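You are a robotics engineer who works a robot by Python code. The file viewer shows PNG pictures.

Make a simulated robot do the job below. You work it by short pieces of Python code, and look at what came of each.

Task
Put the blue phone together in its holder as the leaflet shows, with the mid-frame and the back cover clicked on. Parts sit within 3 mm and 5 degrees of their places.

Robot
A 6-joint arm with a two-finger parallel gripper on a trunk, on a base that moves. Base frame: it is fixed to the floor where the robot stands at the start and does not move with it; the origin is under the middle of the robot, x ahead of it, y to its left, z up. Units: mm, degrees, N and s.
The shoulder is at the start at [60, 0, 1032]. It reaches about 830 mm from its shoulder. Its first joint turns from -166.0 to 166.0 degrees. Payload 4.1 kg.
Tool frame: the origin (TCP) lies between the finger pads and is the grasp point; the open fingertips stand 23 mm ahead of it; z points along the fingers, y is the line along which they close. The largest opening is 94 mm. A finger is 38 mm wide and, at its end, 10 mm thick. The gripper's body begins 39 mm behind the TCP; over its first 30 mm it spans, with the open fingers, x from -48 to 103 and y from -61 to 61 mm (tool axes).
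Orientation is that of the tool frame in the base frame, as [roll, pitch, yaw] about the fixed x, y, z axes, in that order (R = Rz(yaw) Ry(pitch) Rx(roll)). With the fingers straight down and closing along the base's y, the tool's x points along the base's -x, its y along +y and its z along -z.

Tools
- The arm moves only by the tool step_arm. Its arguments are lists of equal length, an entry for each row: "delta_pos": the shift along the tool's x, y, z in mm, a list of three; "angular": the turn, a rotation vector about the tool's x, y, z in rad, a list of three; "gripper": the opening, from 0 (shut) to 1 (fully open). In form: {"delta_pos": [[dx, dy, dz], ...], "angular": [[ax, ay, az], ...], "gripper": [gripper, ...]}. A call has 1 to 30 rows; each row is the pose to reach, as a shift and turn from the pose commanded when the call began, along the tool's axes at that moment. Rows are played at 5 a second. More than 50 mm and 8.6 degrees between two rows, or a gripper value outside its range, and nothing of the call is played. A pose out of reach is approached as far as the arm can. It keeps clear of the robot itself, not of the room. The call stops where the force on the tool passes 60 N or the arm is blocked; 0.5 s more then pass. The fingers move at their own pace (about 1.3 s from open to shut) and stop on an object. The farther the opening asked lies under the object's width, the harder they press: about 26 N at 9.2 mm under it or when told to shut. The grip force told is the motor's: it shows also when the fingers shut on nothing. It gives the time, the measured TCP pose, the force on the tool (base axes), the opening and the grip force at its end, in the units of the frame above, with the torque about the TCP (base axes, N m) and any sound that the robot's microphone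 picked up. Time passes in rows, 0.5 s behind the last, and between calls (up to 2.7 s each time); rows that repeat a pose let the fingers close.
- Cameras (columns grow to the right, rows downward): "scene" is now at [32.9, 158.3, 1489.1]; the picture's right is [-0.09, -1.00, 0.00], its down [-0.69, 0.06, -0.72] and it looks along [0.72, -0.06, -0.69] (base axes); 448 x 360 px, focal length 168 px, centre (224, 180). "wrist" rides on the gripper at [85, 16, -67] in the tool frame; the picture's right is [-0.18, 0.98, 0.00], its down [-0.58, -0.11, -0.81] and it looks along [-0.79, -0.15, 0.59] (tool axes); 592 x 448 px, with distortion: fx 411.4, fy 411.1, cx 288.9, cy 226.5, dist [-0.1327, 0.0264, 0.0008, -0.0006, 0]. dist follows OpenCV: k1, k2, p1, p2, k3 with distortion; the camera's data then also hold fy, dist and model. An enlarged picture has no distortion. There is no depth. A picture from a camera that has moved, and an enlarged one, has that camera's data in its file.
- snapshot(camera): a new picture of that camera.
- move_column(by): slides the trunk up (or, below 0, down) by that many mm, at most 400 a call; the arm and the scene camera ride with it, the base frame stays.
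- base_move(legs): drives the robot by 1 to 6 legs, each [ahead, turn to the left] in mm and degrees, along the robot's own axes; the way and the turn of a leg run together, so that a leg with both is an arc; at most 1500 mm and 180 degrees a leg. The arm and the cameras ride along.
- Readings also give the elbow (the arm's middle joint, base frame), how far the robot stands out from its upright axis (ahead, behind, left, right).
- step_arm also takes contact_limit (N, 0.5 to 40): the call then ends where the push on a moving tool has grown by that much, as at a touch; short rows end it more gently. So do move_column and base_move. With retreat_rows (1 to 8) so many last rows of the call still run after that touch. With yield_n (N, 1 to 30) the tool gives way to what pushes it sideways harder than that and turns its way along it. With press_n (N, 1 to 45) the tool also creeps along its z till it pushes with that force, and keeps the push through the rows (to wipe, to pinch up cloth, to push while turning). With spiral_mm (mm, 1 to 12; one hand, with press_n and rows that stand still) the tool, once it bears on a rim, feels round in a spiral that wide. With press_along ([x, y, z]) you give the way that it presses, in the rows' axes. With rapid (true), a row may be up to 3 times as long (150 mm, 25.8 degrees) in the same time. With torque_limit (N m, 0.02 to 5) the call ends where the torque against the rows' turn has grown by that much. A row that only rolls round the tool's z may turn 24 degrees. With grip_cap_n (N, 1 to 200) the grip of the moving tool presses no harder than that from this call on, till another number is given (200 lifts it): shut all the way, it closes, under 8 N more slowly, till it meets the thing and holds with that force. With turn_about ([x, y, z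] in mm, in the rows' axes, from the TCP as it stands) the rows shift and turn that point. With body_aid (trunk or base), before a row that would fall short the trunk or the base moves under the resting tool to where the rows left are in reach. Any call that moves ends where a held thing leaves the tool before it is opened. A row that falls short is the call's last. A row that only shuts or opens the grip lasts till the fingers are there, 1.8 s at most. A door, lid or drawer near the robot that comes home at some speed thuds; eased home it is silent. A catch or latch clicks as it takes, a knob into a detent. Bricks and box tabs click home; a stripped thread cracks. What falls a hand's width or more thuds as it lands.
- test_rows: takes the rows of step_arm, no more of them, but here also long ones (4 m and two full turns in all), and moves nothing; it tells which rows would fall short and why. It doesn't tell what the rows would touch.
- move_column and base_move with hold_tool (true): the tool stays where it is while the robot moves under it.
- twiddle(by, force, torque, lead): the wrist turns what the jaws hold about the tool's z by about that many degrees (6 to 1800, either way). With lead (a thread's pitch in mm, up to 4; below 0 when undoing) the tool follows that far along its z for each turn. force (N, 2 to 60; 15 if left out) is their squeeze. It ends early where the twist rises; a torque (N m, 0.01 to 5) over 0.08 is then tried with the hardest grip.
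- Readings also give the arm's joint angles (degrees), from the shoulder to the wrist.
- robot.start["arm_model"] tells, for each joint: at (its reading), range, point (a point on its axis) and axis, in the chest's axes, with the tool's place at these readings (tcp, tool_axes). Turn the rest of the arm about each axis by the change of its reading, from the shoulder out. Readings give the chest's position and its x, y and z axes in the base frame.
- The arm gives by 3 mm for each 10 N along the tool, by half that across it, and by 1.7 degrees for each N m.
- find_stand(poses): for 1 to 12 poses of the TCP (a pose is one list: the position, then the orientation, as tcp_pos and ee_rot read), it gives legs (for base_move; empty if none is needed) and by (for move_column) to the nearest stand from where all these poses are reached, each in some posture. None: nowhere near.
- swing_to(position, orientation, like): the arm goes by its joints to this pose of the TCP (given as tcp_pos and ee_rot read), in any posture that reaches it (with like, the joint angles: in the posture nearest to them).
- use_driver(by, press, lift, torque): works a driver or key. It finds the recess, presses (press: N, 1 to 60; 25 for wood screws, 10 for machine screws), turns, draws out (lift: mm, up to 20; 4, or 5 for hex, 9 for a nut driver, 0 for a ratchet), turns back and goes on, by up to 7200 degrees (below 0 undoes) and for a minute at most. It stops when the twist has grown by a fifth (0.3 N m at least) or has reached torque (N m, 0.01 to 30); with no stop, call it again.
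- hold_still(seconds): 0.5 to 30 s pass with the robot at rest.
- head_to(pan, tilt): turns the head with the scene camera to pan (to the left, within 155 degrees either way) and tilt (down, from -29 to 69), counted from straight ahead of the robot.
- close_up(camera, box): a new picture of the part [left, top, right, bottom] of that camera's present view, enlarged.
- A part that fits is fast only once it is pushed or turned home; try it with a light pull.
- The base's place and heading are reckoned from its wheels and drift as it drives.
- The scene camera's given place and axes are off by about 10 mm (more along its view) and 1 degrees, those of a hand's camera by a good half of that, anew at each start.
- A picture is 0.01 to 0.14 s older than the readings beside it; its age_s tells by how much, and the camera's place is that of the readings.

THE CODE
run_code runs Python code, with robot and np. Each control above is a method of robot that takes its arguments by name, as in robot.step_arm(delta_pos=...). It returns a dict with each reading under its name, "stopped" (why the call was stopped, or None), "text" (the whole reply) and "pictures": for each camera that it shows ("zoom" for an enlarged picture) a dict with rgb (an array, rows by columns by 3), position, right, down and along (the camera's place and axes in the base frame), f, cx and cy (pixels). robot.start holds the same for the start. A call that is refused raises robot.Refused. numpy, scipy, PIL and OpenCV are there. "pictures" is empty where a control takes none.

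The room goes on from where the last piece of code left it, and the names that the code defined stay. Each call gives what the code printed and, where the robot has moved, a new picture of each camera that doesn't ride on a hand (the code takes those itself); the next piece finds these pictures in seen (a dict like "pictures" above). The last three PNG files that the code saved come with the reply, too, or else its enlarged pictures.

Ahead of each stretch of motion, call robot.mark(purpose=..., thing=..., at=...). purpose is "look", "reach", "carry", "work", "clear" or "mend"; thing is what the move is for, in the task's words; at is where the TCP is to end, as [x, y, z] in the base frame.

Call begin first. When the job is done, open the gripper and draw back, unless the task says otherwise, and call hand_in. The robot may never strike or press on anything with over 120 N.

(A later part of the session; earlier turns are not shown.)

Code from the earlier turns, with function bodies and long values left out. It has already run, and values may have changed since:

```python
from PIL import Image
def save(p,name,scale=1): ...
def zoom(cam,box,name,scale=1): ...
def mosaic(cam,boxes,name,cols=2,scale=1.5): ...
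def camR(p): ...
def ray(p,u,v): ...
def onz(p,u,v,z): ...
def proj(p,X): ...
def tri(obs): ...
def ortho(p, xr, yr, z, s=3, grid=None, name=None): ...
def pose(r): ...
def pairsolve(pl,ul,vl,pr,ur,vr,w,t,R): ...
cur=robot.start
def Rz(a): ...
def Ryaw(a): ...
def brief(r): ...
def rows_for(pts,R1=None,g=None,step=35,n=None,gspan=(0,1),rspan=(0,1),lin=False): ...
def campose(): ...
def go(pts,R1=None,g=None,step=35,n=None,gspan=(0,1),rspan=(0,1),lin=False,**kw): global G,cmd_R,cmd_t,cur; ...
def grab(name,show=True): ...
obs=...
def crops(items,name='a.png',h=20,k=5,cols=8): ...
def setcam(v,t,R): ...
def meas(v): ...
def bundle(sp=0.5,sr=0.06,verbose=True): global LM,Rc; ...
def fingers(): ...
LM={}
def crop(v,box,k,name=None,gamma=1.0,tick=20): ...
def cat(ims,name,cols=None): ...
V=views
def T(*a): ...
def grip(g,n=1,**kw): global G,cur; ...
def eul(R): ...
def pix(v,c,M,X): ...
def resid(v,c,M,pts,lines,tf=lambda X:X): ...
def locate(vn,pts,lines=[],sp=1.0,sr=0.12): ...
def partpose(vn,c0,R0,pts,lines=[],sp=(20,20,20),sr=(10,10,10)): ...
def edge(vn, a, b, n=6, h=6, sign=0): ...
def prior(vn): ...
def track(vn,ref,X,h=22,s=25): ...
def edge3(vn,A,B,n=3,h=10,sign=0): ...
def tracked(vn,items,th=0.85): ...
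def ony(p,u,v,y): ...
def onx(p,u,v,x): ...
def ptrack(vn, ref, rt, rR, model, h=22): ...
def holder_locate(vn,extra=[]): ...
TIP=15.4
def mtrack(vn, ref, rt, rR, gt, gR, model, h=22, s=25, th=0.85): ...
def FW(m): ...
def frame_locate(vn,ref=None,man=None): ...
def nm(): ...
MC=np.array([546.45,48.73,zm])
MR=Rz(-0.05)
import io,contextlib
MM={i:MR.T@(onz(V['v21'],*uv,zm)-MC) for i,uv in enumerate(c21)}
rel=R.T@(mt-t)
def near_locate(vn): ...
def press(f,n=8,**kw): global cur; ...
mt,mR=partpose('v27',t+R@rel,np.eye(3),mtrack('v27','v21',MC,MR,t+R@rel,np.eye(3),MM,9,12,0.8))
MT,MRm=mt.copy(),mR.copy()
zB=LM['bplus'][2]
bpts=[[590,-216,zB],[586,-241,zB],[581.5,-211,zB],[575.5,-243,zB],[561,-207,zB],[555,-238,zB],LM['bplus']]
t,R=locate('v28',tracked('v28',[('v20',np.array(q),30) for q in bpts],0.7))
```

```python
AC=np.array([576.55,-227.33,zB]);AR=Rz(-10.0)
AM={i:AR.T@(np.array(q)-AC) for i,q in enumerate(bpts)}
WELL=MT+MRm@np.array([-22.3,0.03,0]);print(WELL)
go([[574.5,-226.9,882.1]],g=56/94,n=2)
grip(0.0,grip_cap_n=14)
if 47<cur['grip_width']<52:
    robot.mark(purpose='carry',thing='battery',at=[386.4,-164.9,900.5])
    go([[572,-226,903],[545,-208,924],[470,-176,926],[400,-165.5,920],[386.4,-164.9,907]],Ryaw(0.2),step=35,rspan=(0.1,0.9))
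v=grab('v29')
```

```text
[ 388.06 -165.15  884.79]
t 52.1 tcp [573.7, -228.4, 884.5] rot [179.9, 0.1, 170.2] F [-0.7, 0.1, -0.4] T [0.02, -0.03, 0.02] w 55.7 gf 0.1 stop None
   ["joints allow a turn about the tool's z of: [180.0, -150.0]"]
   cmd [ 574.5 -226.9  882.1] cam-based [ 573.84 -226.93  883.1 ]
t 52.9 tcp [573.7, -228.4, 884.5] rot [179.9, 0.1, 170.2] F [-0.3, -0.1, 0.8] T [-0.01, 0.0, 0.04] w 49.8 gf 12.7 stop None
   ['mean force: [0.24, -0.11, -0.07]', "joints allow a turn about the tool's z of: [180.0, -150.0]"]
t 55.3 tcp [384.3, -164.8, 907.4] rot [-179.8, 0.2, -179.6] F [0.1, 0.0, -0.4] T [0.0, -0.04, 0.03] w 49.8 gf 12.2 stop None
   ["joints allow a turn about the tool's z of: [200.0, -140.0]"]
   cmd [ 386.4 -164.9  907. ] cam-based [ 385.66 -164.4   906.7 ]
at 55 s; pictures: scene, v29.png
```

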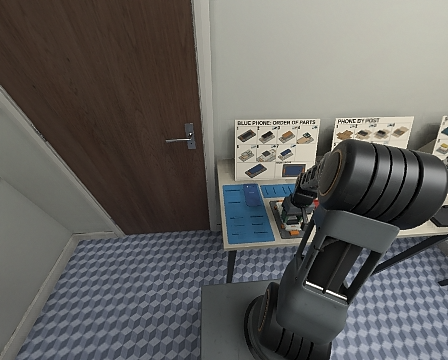

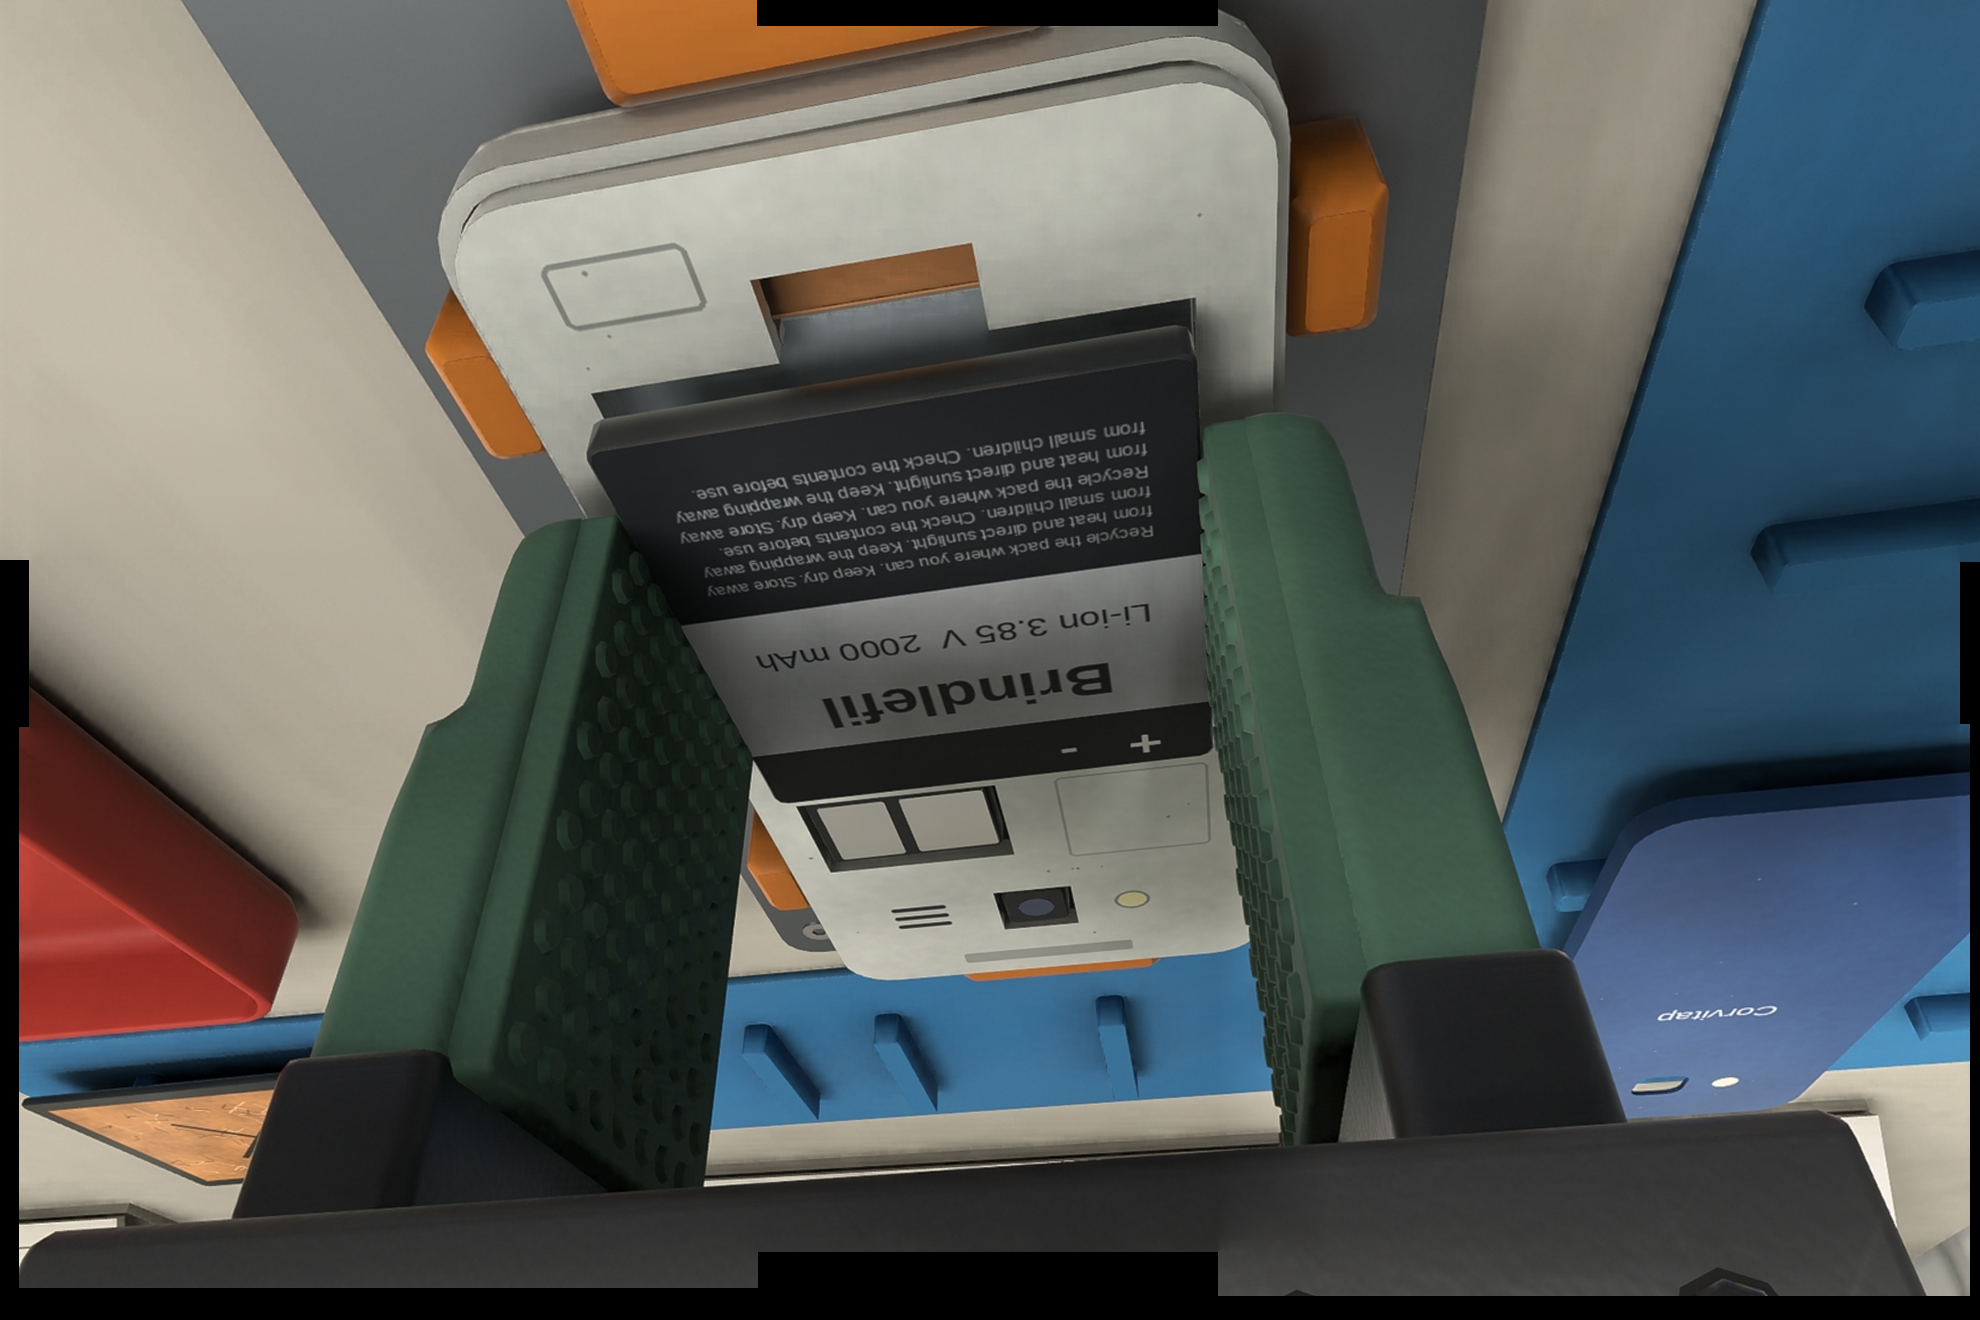

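```python
def mid_locate(vn,keys=(3,6,7,8,9,10,11)):
    prior(vn)
    return locate(vn,tracked(vn,[('v27',MT+MRm@MM[k],12,18) for k in keys],0.8))
t,R=mid_locate('v29')
g=t+[1.7,0,-14]
at,aR=partpose('v29',g,np.eye(3),mtrack('v29','v28',AC,AR,g,np.eye(3),AM,24,18,0.8))
rel=R.T@(at-t);relR=R.T@aR
print(WELL)
```

```text
v29 true [ 385.24 -164.77  906.71] [-0.17 -0.16  0.4 ] minus cmd [-1.16  0.13 -0.29] sd [0.07 0.05 0.11 0.09 0.06 0.04] 
  res [ 0.05  0.04  0.05  0.14 -0.01 -0.06 -0.06  0.05 -0.01 -0.02 -0.03 -0.1  -0.   -0.1 ]
part [ 386.86 -165.2   892.93] [-0.37 -0.07  0.26] rel to tcp [  1.58  -0.4  -13.79] [-0.2   0.09 -0.14] sd [0.15 0.04 0.15 0.19 0.18 0.12] 
  res [-0.    0.04  0.11 -0.07  0.05  0.04 -0.02  0.06  0.   -0.04 -0.04 -0.01 -0.1  -0.02]
[ 388.06 -165.15  884.79]
at 55 s; pictures: none, as the robot has not moved
```

```python
go([[386.85,-164.9,903.5]],n=3,lin=True,contact_limit=3)
v=grab('v30',show=False)
t,R=mid_locate('v30');e=t+R@rel-WELL;print(e,eul(R@relR))
if np.abs(e[:2]).max()<0.5 and not cur['stopped']:
    go([[386.85,-164.9,900.6]],n=4,lin=True,contact_limit=3)
    v=grab('v31',show=False)
    t,R=mid_locate('v31');e=t+R@rel-WELL;print(e,eul(R@relR))
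Image.fromarray(v['rgb'][:1100,400:1500]).save(nm())
```

```text
t 56.2 tcp [384.3, -165.0, 903.9] rot [-179.8, 0.2, -179.6] F [-0.3, 0.2, -0.1] T [-0.01, 0.0, -0.02] w 49.8 gf 12.0 stop None
   ["joints allow a turn about the tool's z of: [200.0, -140.0]"]
   cmd [ 386.85 -164.9   903.5 ] cam-based [ 387.76 -164.7   903.6 ]
v30 true [ 386.55 -164.61  903.77] [-0.17 -0.14  0.41] minus cmd [-0.3   0.29  0.27] sd [0.07 0.05 0.11 0.09 0.06 0.04] 
  res [ 0.11 -0.01  0.01  0.16 -0.13 -0.03  0.04  0.02  0.01  0.04 -0.   -0.13  0.08 -0.11]
[0.1  0.12 5.2 ] [-0.37 -0.05  0.26]
t 57.9 tcp [385.4, -165.1, 900.4] rot [-179.9, 0.2, -179.6] F [0.1, -0.3, -0.1] T [-0.01, -0.03, 0.03] w 49.8 gf 12.0 stop stopped in row 4: the force on the tool changed by as much as was asked; the commanded pose now lies on the row's line, as far along as the tool got
   ["joints allow a turn about the tool's z of: [200.0, -140.0]", "stopped in row 4: the force on the tool changed by as much as was asked; the commanded pose now lies on the row's line, as far along as the tool got"]
   cmd [ 386.85 -164.9   900.6 ] cam-based [ 386.46 -164.5   899.7 ]
v31 true [ 386.6  -164.67  900.41] [-0.09 -0.08  0.38] minus cmd [0.68 0.14 0.36] sd [0.07 0.04 0.1  0.09 0.06 0.04] 
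  res [-0.05 -0.34  0.23  0.16 -0.17 -0.03 -0.05  0.04 -0.04  0.08 -0.05  0.01  0.17 -0.09]
[0.14 0.08 1.83] [-0.29  0.02  0.24]
at 58 s; pictures: scene, p13.png
```

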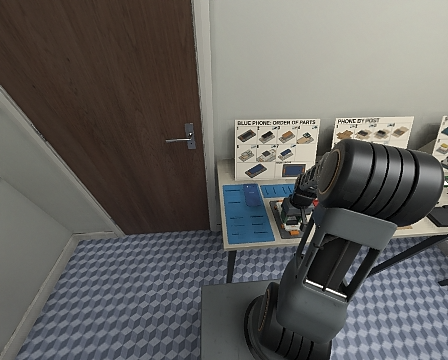

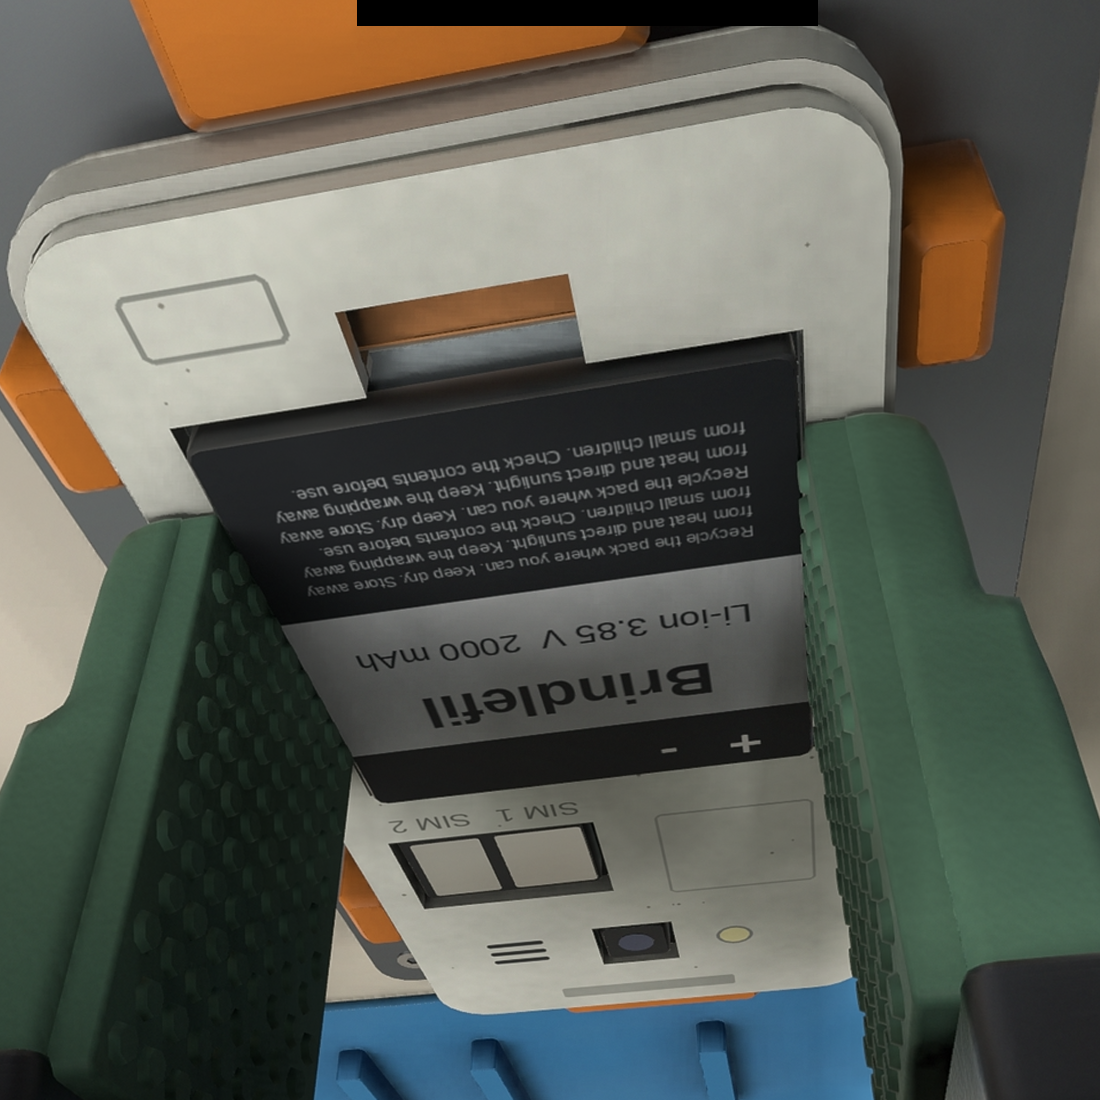

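```python
cmd_t=np.array([386.85,-164.9,900.5])
robot.mark(purpose='clear',thing='battery',at=[387,-164.9,912])
grip(58/94)
v=grab('v32',show=False)
t,R=near_locate('v32')
MT,MRm=partpose('v32',MT,MRm,mtrack('v32','v27',MT,MRm,MT,MRm,{k:MM[k] for k in(3,6,7,8,9,10,11)},12,18,0.8))
g=WELL+[0,0,-0.8]
at,aR=partpose('v32',g,np.eye(3),mtrack('v32','v28',AC,AR,g,np.eye(3),AM,24,18,0.8))
Image.fromarray(v['rgb'][:1100,400:1500]).save(nm())
zc=LM['flash'][2];print(zc)
print(T('v21',177,672.5,'v2',1221,932),T('v10',1115,1101.5,'v2',1221,932),T('v10',1115,1101.5,'v21',177,672.5))
cat([crop('v21',(0,300,440,620),2,gamma=.55),crop('v16',(1600,480,1980,800),2,gamma=.55),crop('v21',(600,880,760,1070),3.3,gamma=.55),crop('v10',(820,950,1300,1120),1.8,gamma=.55)],nm(),2)
```

```text
t 58.6 tcp [385.4, -165.0, 900.5] rot [-179.9, 0.2, -179.6] F [0.3, 0.9, 0.0] T [0.02, -0.01, 0.01] w 57.8 gf 0.4 stop None
   ['mean force: [-0.3, 0.01, 0.19]', "joints allow a turn about the tool's z of: [200.0, -140.0]"]
  lost v22 sFL 0.26
  lost v22 gN1 0.78
  lost v22 gN3 0.0
  lost v22 gN4 0.64
v32 true [ 386.63 -164.48  900.35] [-0.21 -0.21  0.46] minus cmd [-0.22  0.42 -0.15] sd [0.08 0.1  0.1  0.08 0.11 0.09] 
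  res [ 0.45 -0.07 -1.5   0.95  0.41  0.11 -0.1  -0.31]
part [ 410.47 -165.36  884.77] [-0.3  -0.23 -0.12] rel to tcp [ 23.78  -1.01 -15.67] [-0.09 -0.01 -0.58] sd [0.08 0.04 0.09 0.14 0.07 0.04] 
  res [ 0.04  0.04 -0.08  0.06 -0.09  0.01  0.01 -0.    0.06 -0.08  0.09 -0.01 -0.01 -0.03]
part [ 388.43 -165.64  883.93] [-0.24 -0.25  0.29] rel to tcp [  1.73  -1.12 -16.43] [-0.03 -0.04 -0.17] sd [0.16 0.04 0.15 0.2  0.19 0.12] 
  res [ 0.05  0.01  0.2   0.2  -0.04  0.02 -0.09 -0.12  0.03  0.05 -0.05 -0.06 -0.09 -0.09]
869.43666488999
(array([510.75, -29.16, 869.72]), [0.09, 0.09]) (array([510.47, -29.3 , 869.91]), [0.11, 0.11]) (array([510.89, -29.36, 869.59]), [0.12, 0.12])
at 59 s; pictures: scene, p14.png, p15.png
```

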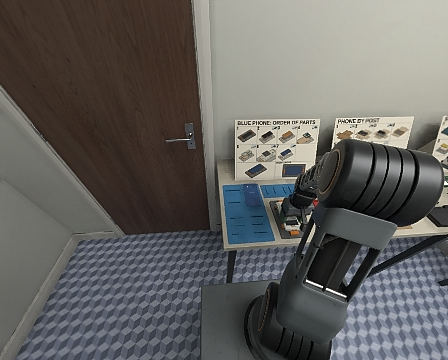

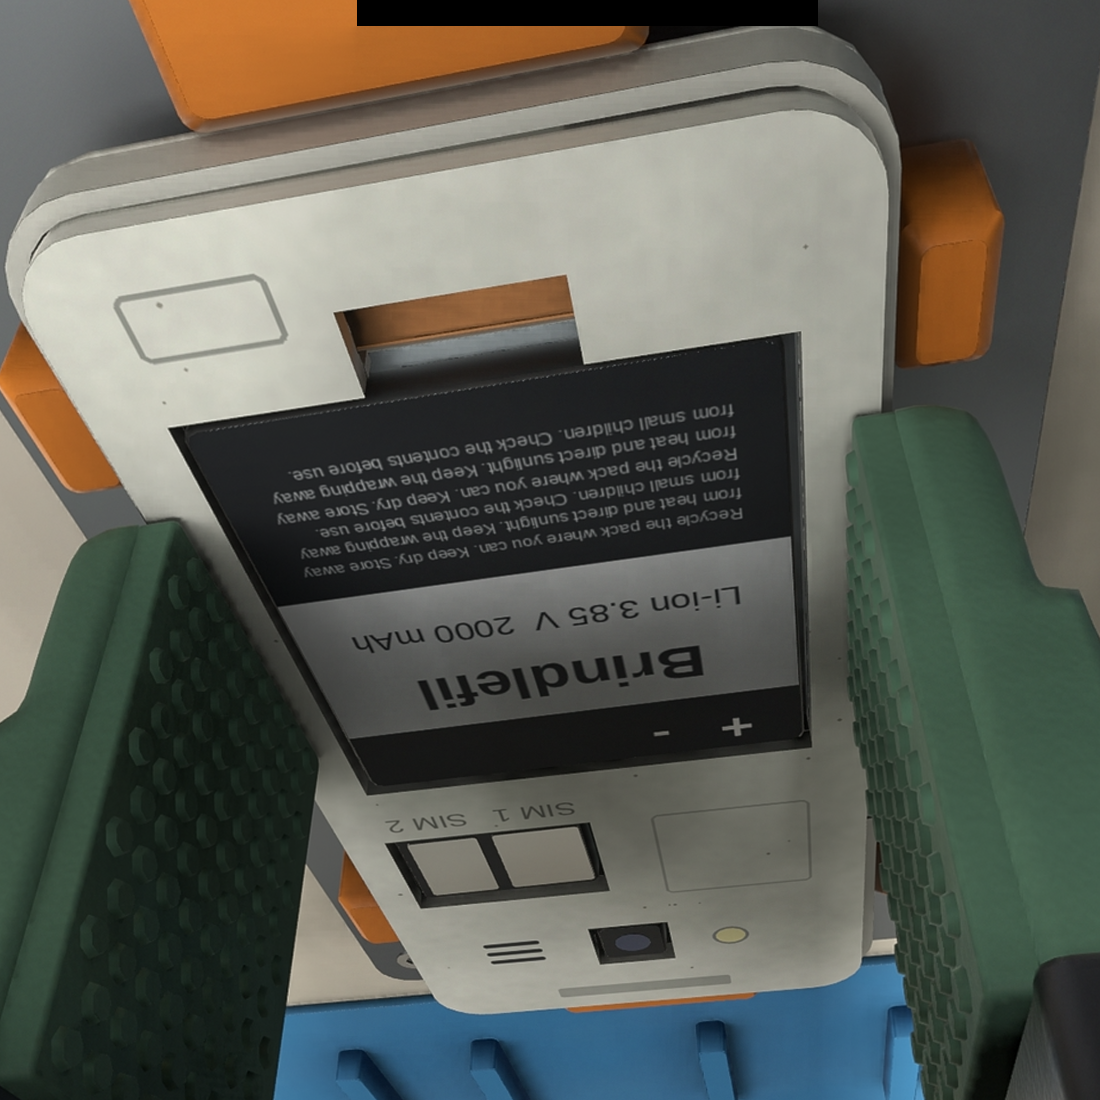

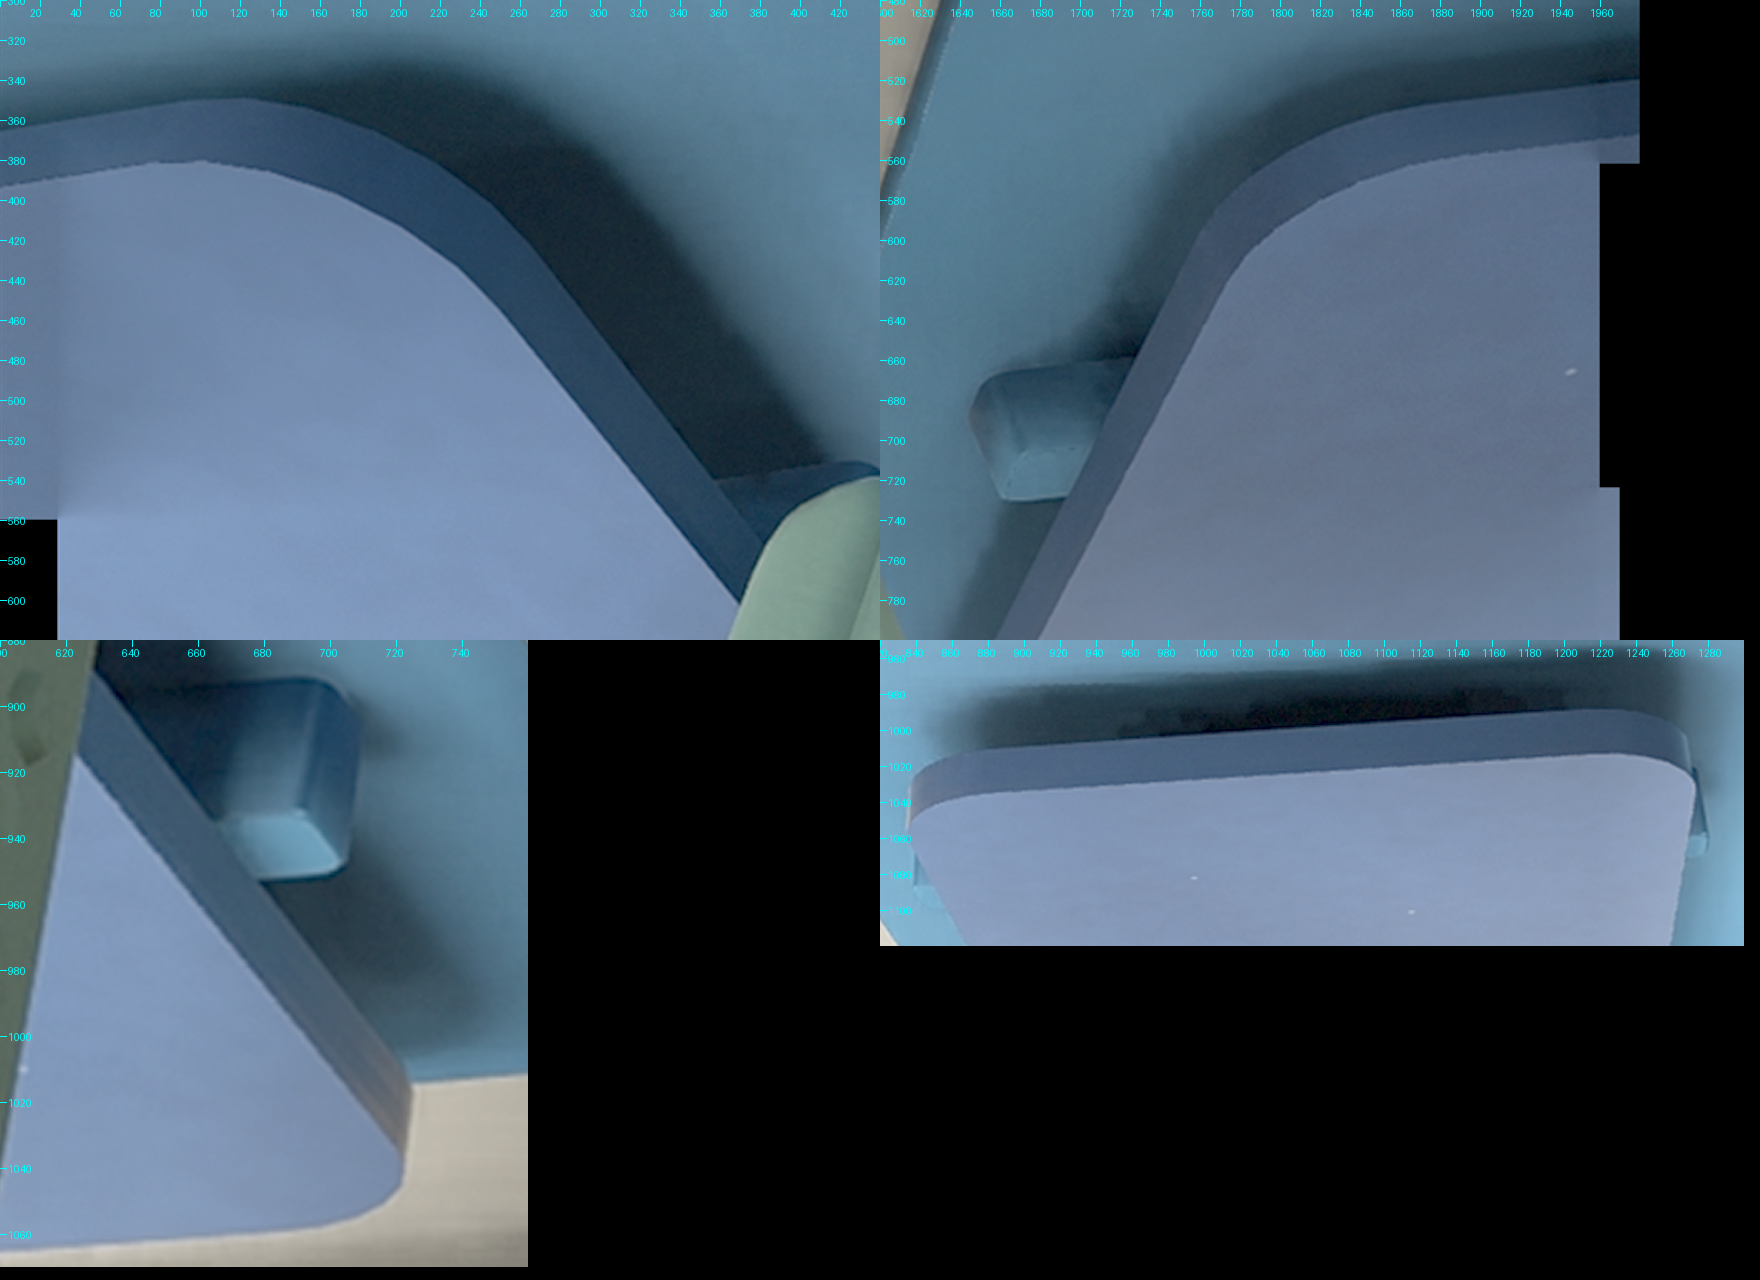

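```python
zc=869.6
robot.mark(purpose='reach',thing='back cover',at=[538.8,-38.9,882.2])
go([[389,-163,912],[430,-128,920],[525,-50,910],[538.8,-38.8,891]],Ryaw(-0.95),g=80/94,gspan=(0.15,0.7),rspan=(0.15,0.9))
go([[538.8,-38.8,882.0]],n=3,lin=True,contact_limit=4)
v=grab('v33');prior('v33')
```

```text
t 61.0 tcp [537.7, -38.1, 891.3] rot [-179.8, -0.3, 178.9] F [0.3, -0.6, -0.4] T [-0.03, 0.06, -0.01] w 80.1 gf 0.1 stop None
   ["joints allow a turn about the tool's z of: [170.0, -170.0]"]
   cmd [538.8 -38.8 891. ] cam-based [539.22 -38.21 890.8 ]
t 61.9 tcp [537.2, -39.1, 883.1] rot [-179.8, -0.2, 178.9] F [0.8, 0.3, -0.4] T [-0.01, -0.03, 0.02] w 80.1 gf 0.0 stop None
   ["joints allow a turn about the tool's z of: [170.0, -170.0]"]
   cmd [538.8 -38.8 882. ] cam-based [539.32 -37.51 882.2 ]
at 62 s; pictures: scene, v33.png
```

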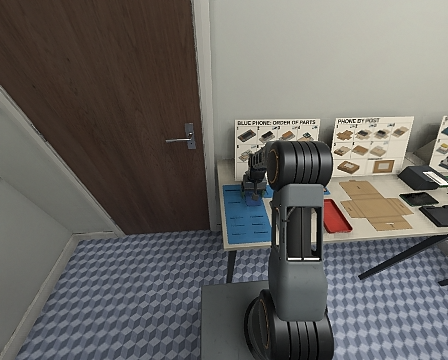

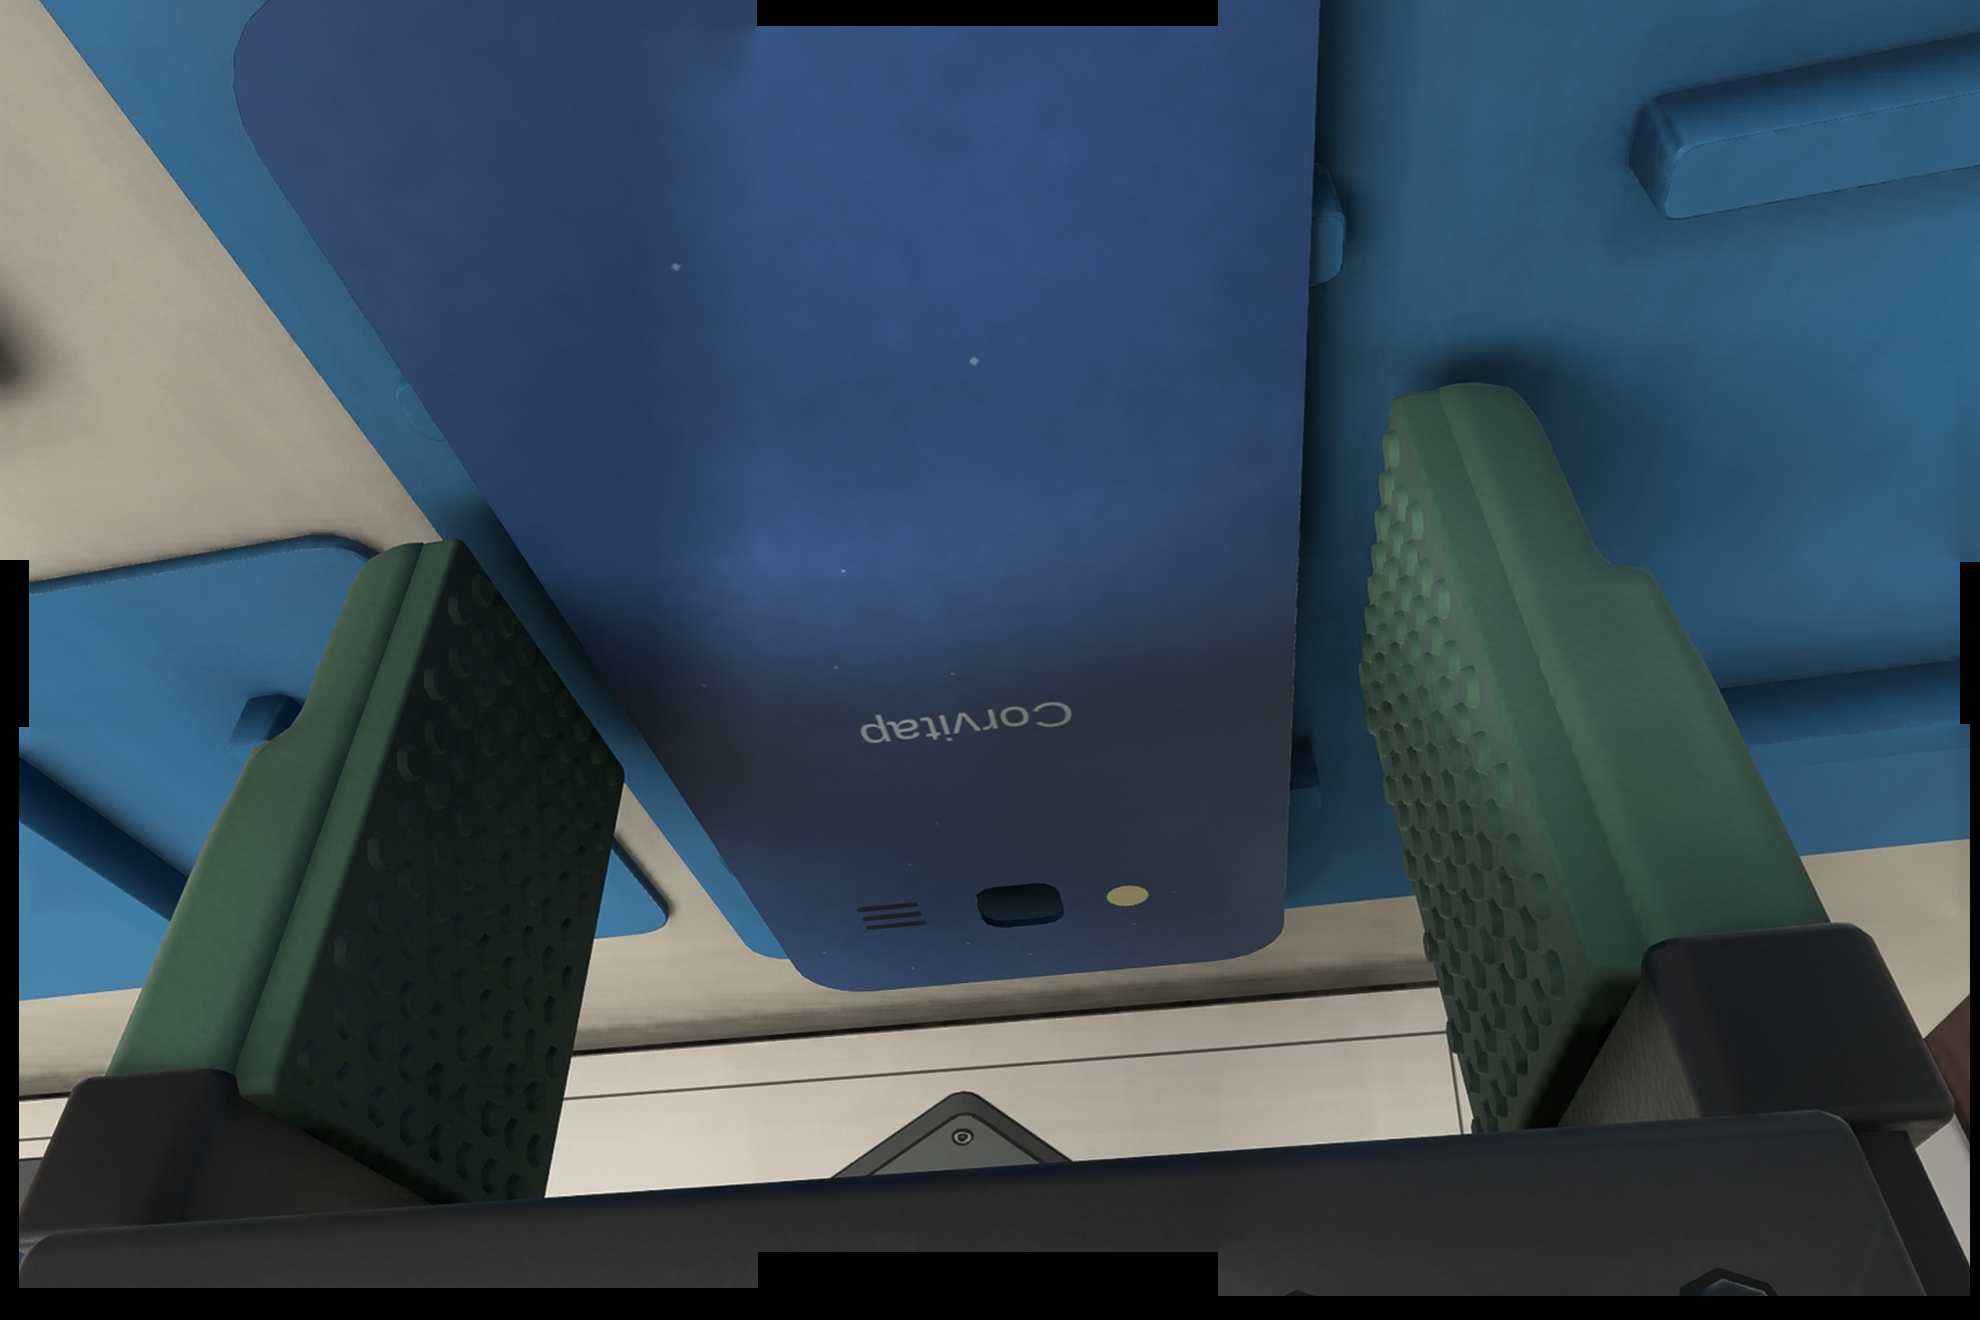

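```python
zc=869.55
cp=[((1221,932),(973.8,361)),((1237.8,1064.2),(1127.3,895.7)),((1132,1071.5),(891.5,916))]
pts=[(onz(V['v2'],*a,zc),b) for a,b in cp]+[(onz(V['v10'],994.5,1082,zc),(675.7,266.7))]
pts+=tracked('v33',[('v2',np.array([555.3,-31,zc]),24),('v2',np.array([555,-47,zc]),24)],0.7)
t,R=locate('v33',pts);print('overlap',zc-(t[2]-TIP))
v=V['v33']
CC=np.array([546.8,-39.15,zc]);CR=Rz(-1.1)
for k,(vn,a,b) in dict(L=('v33',(1318,30),(1284,900)),R=('v33',(275,180),(780,940)),F=('v33',(890,989),(1210,961)),N=('v10',(900,1034),(1200,1014)),N2=('v2',(1075,868),(1285,853))).items():
    print(k,((np.array([onz(V[vn],*q,zc) for q in edge(vn,a,b,6,5)])-CC)@CR)[:,:2].ravel())
```

```text
v33 true [538.9  -37.76 882.71] [-0.17  0.19 -1.17] minus cmd [0.1  1.04 0.71] sd [0.11 0.06 0.14 0.11 0.09 0.05] 
  res [ 1.4   1.58 -0.36 -0.62  0.77  0.65 -0.75 -0.88 -0.86 -0.41 -0.21 -0.46]
overlap 2.2380453940701273
L [-55.34  34.28 -43.93  34.24 -29.44  34.23 -10.46  34.22  15.49  34.21  53.12  34.15]
R [-58.81 -34.29 -46.85 -34.21 -31.77 -34.24 -12.35 -34.09  13.84 -34.05  50.92 -33.96]
F [ 68.3  -22.34  68.38 -12.8   68.45  -3.4   68.53   5.88  68.52  15.02  68.59  24.03]
N [-69.25 -22.23 -69.23 -13.07 -69.12  -3.99 -69.1    5.01 -69.    13.93 -68.98  22.76]
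N2 [-70.25 -22.7  -69.6  -13.4  -69.16  -4.14 -69.05   5.06 -69.05  14.18 -69.16  23.21]
at 62 s; pictures: none, as the robot has not moved
```

```python
CC=CC+CR@np.array([-0.3,0.05,0])
CM={i:CR.T@(onz(V['v33'],*uv,zc)-CC) for i,uv in enumerate([(973.8,361),(675.7,266.7),(1127.3,895.7),(1052,714),(880,729),(843,571),(866,918),(920,913)])}
grip(0.0,grip_cap_n=18)
if 64<cur['grip_width']<70:
    robot.mark(purpose='carry',thing='back cover',at=[402.9,-165,899.3])
    go([[536.5,-41,903],[510,-68,920],[415,-154,920],[403.3,-164.8,906]],Ryaw(0.05),step=35,rspan=(0.15,0.9))
v=grab('v34')
```

```text
t 63.1 tcp [537.1, -39.0, 883.1] rot [-179.8, 0.0, 178.9] F [-0.6, 0.1, 0.4] T [-0.01, -0.02, 0.01] w 67.4 gf 17.1 stop None
   ['mean force: [-0.17, 0.09, 0.06]', "joints allow a turn about the tool's z of: [170.0, -170.0]"]
t 65.5 tcp [402.0, -163.3, 907.0] rot [179.9, 0.1, 179.9] F [0.1, -0.2, -0.4] T [0.0, -0.01, 0.01] w 67.3 gf 17.4 stop None
   ["joints allow a turn about the tool's z of: [190.0, -140.0]"]
   cmd [ 403.3 -164.8  906. ] cam-based [ 403.01 -164.63  904.7 ]
at 65 s; pictures: scene, v34.png
```

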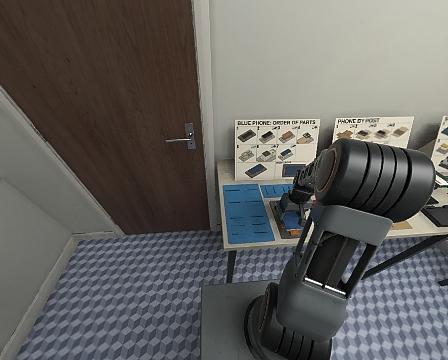

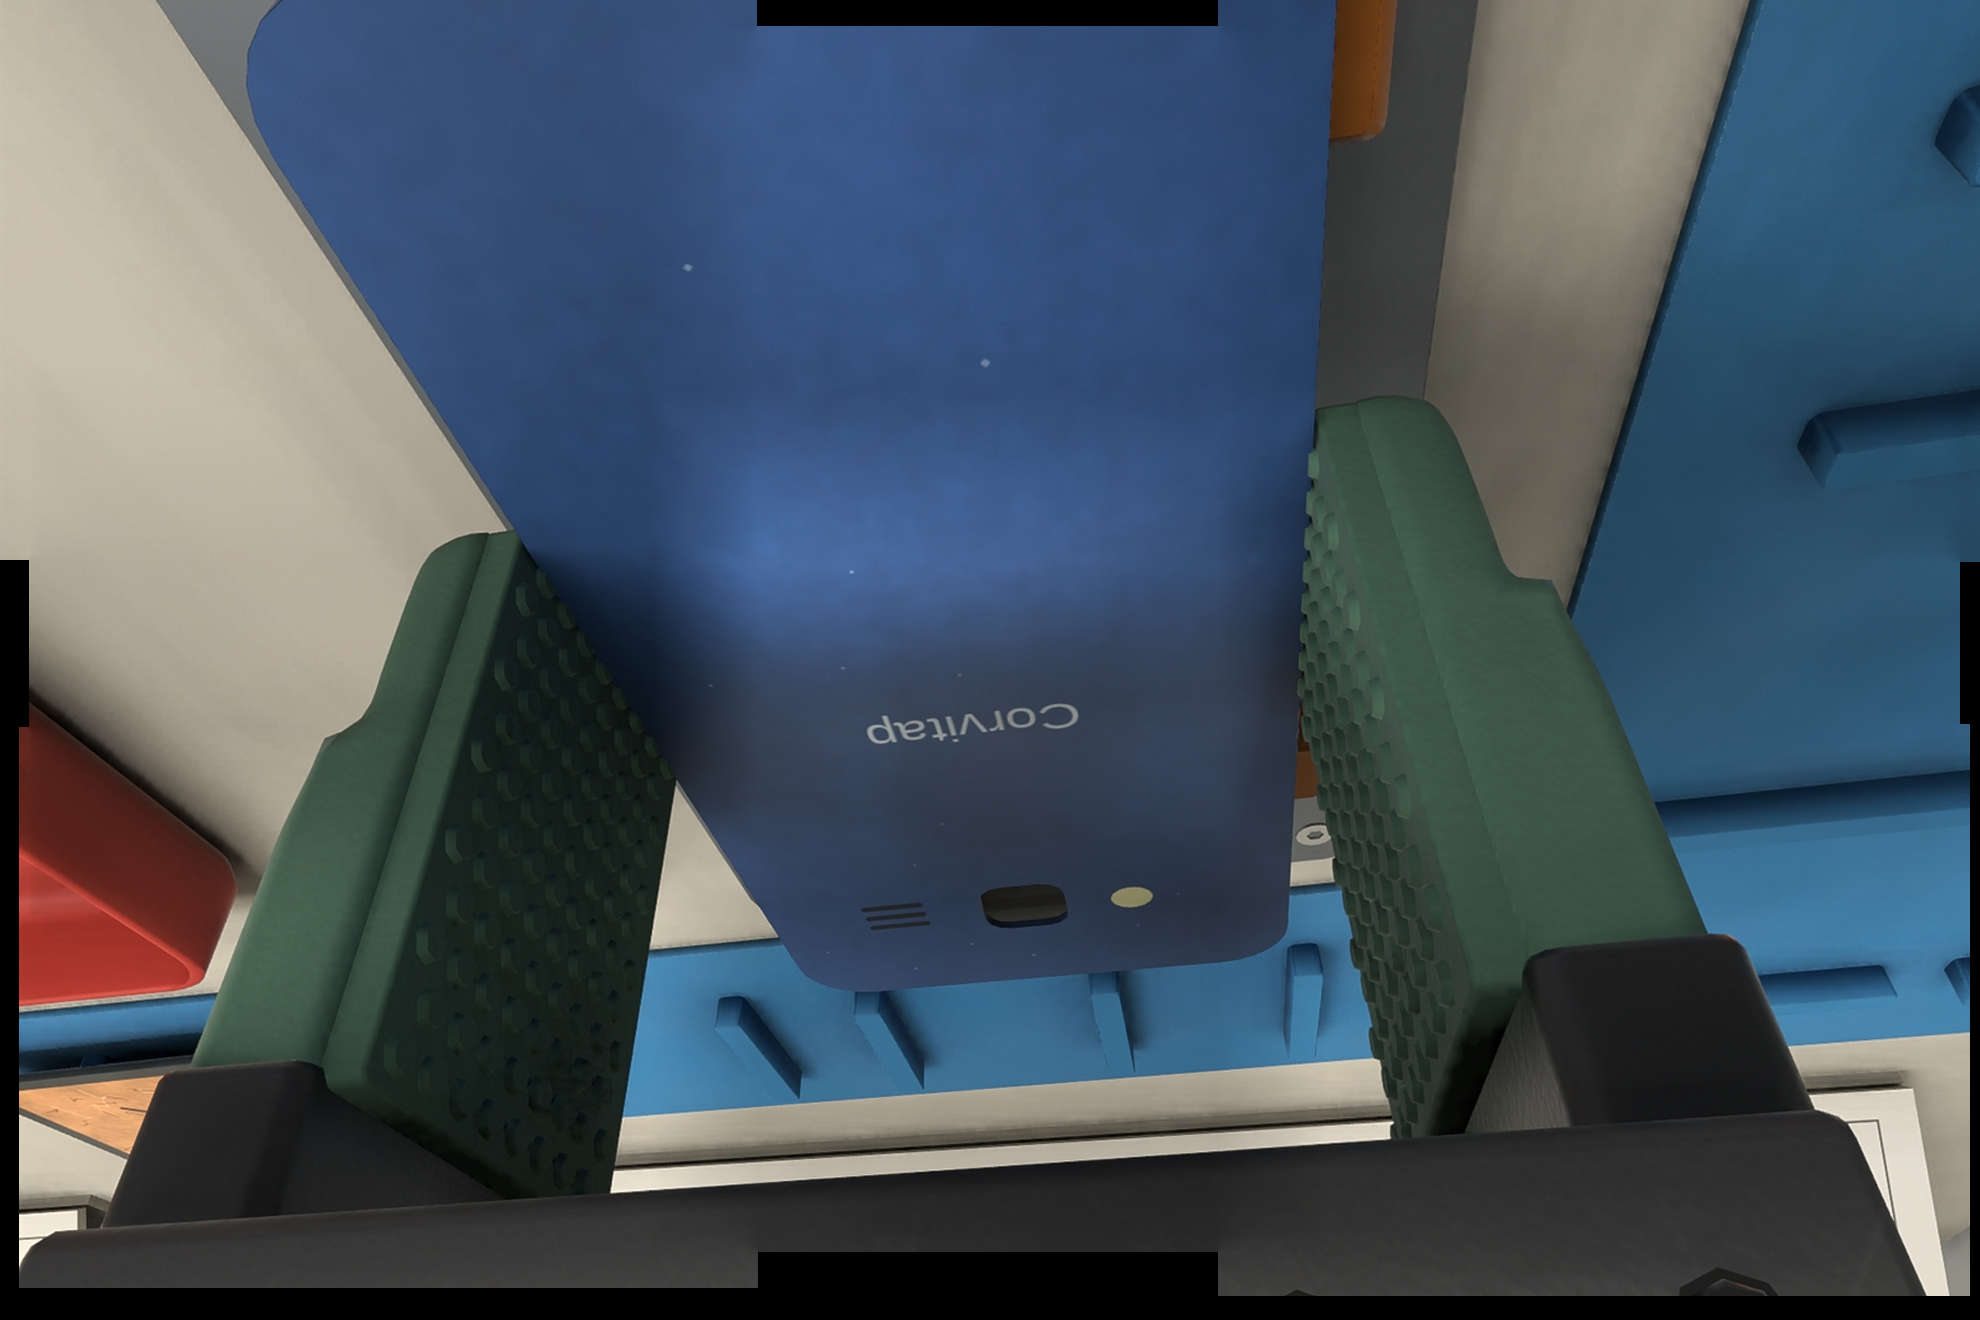

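```python
for k,uv in dict(r1=(1089,903),r2=(1329,881),r3=(651,948)).items(): LM[k]=onz(V['v20'],*uv,863)
def cover_locate(vn,refs=None):
    prior(vn)
    pts=tracked(vn,refs or [('v9','sFL',11),('v9','gNL',14),('v20','r2',16),('v20','r3',16),('v20','r1',16)],0.8)
    with contextlib.redirect_stdout(io.StringIO()): locate(vn,pts)
    x=V[vn]['et'][0]
    ln=[edge3(vn,[x-40,-113.15,865.3],[x-12,-113.18,865.3],4,4),edge3(vn,[x-52,-217.15,865.3],[x-25,-217.15,865.3],4,4)]
    return locate(vn,pts,ln)
cover_locate('v32')
MT,MRm=partpose('v32',MT,MRm,mtrack('v32','v21',MC,MR,MT,MRm,{k:MM[k] for k in(3,6,7,8,9,10,11)},9,12,0.7))
t,R=cover_locate('v34')
g=t+[7.6,-0.3,-13]
ct,cR=partpose('v34',g,np.eye(3),mtrack('v34','v33',CC,CR,g,np.eye(3),CM,24,18,0.8))
rel=R.T@(ct-t);relR=R.T@cR
```

```text
lost v9 sFL 0.3
  lost v20 r2 0.58
v32 true [ 386.23 -164.54  900.71] [-0.18 -0.39  0.47] minus cmd [-0.62  0.36  0.21] sd [0.12 0.09 0.06 0.09 0.04 0.03] 
  res [ 0.97 -0.05 -0.17 -0.22 -0.01  0.94 -1.26  0.59  0.19 -0.46 -0.27 -0.46  0.34  0.65]
part [ 410.14 -165.42  885.2 ] [-0.28 -0.42 -0.12] rel to tcp [ 23.79  -1.03 -15.68] [-0.11 -0.02 -0.59] sd [0.08 0.04 0.09 0.14 0.07 0.04] 
  res [ 0.04 -0.01  0.01 -0.04 -0.02  0.   -0.07  0.01  0.02 -0.02 -0.02  0.06  0.03  0.  ]
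  lost v9 gNL 0.75
  lost v20 r1 0.55
v34 true [ 402.95 -164.11  905.78] [ 0.03 -0.37  0.04] minus cmd [-0.35  0.69 -0.22] sd [0.33 0.09 0.06 0.08 0.06 0.03] 
  res [ 0.42 -1.01 -0.39  1.17 -0.05  0.25 -0.97  0.54  0.31  0.07 -0.03  0.1  -0.02  0.11]
part [ 410.88 -164.53  892.82] [ 0.38 -0.52 -0.06] rel to tcp [  7.84  -0.43 -13.01] [ 0.35 -0.15 -0.1 ] sd [0.16 0.05 0.16 0.2  0.12 0.05] 
  res [-0.19 -0.01  0.02  0.09  0.27  0.03  0.19 -0.06  0.17 -0.08  0.07 -0.02 -0.19 -0.05 -0.37  0.07]
at 65 s; pictures: none, as the robot has not moved
```

```python
cat([crop('v34',(1310,90,1410,160),6,gamma=.6),crop('v32',(1300,315,1400,385),6,gamma=.6),crop('v9',(1360,180,1460,250),6,gamma=.6),crop('v34',(1270,780,1370,900),5,gamma=.8),crop('v32',(760,900,860,1010),5,gamma=.8),crop('v34',(960,860,1090,950),4.6,gamma=.4)],nm(),3)
```

```text
at 65 s; pictures: p16.png
```

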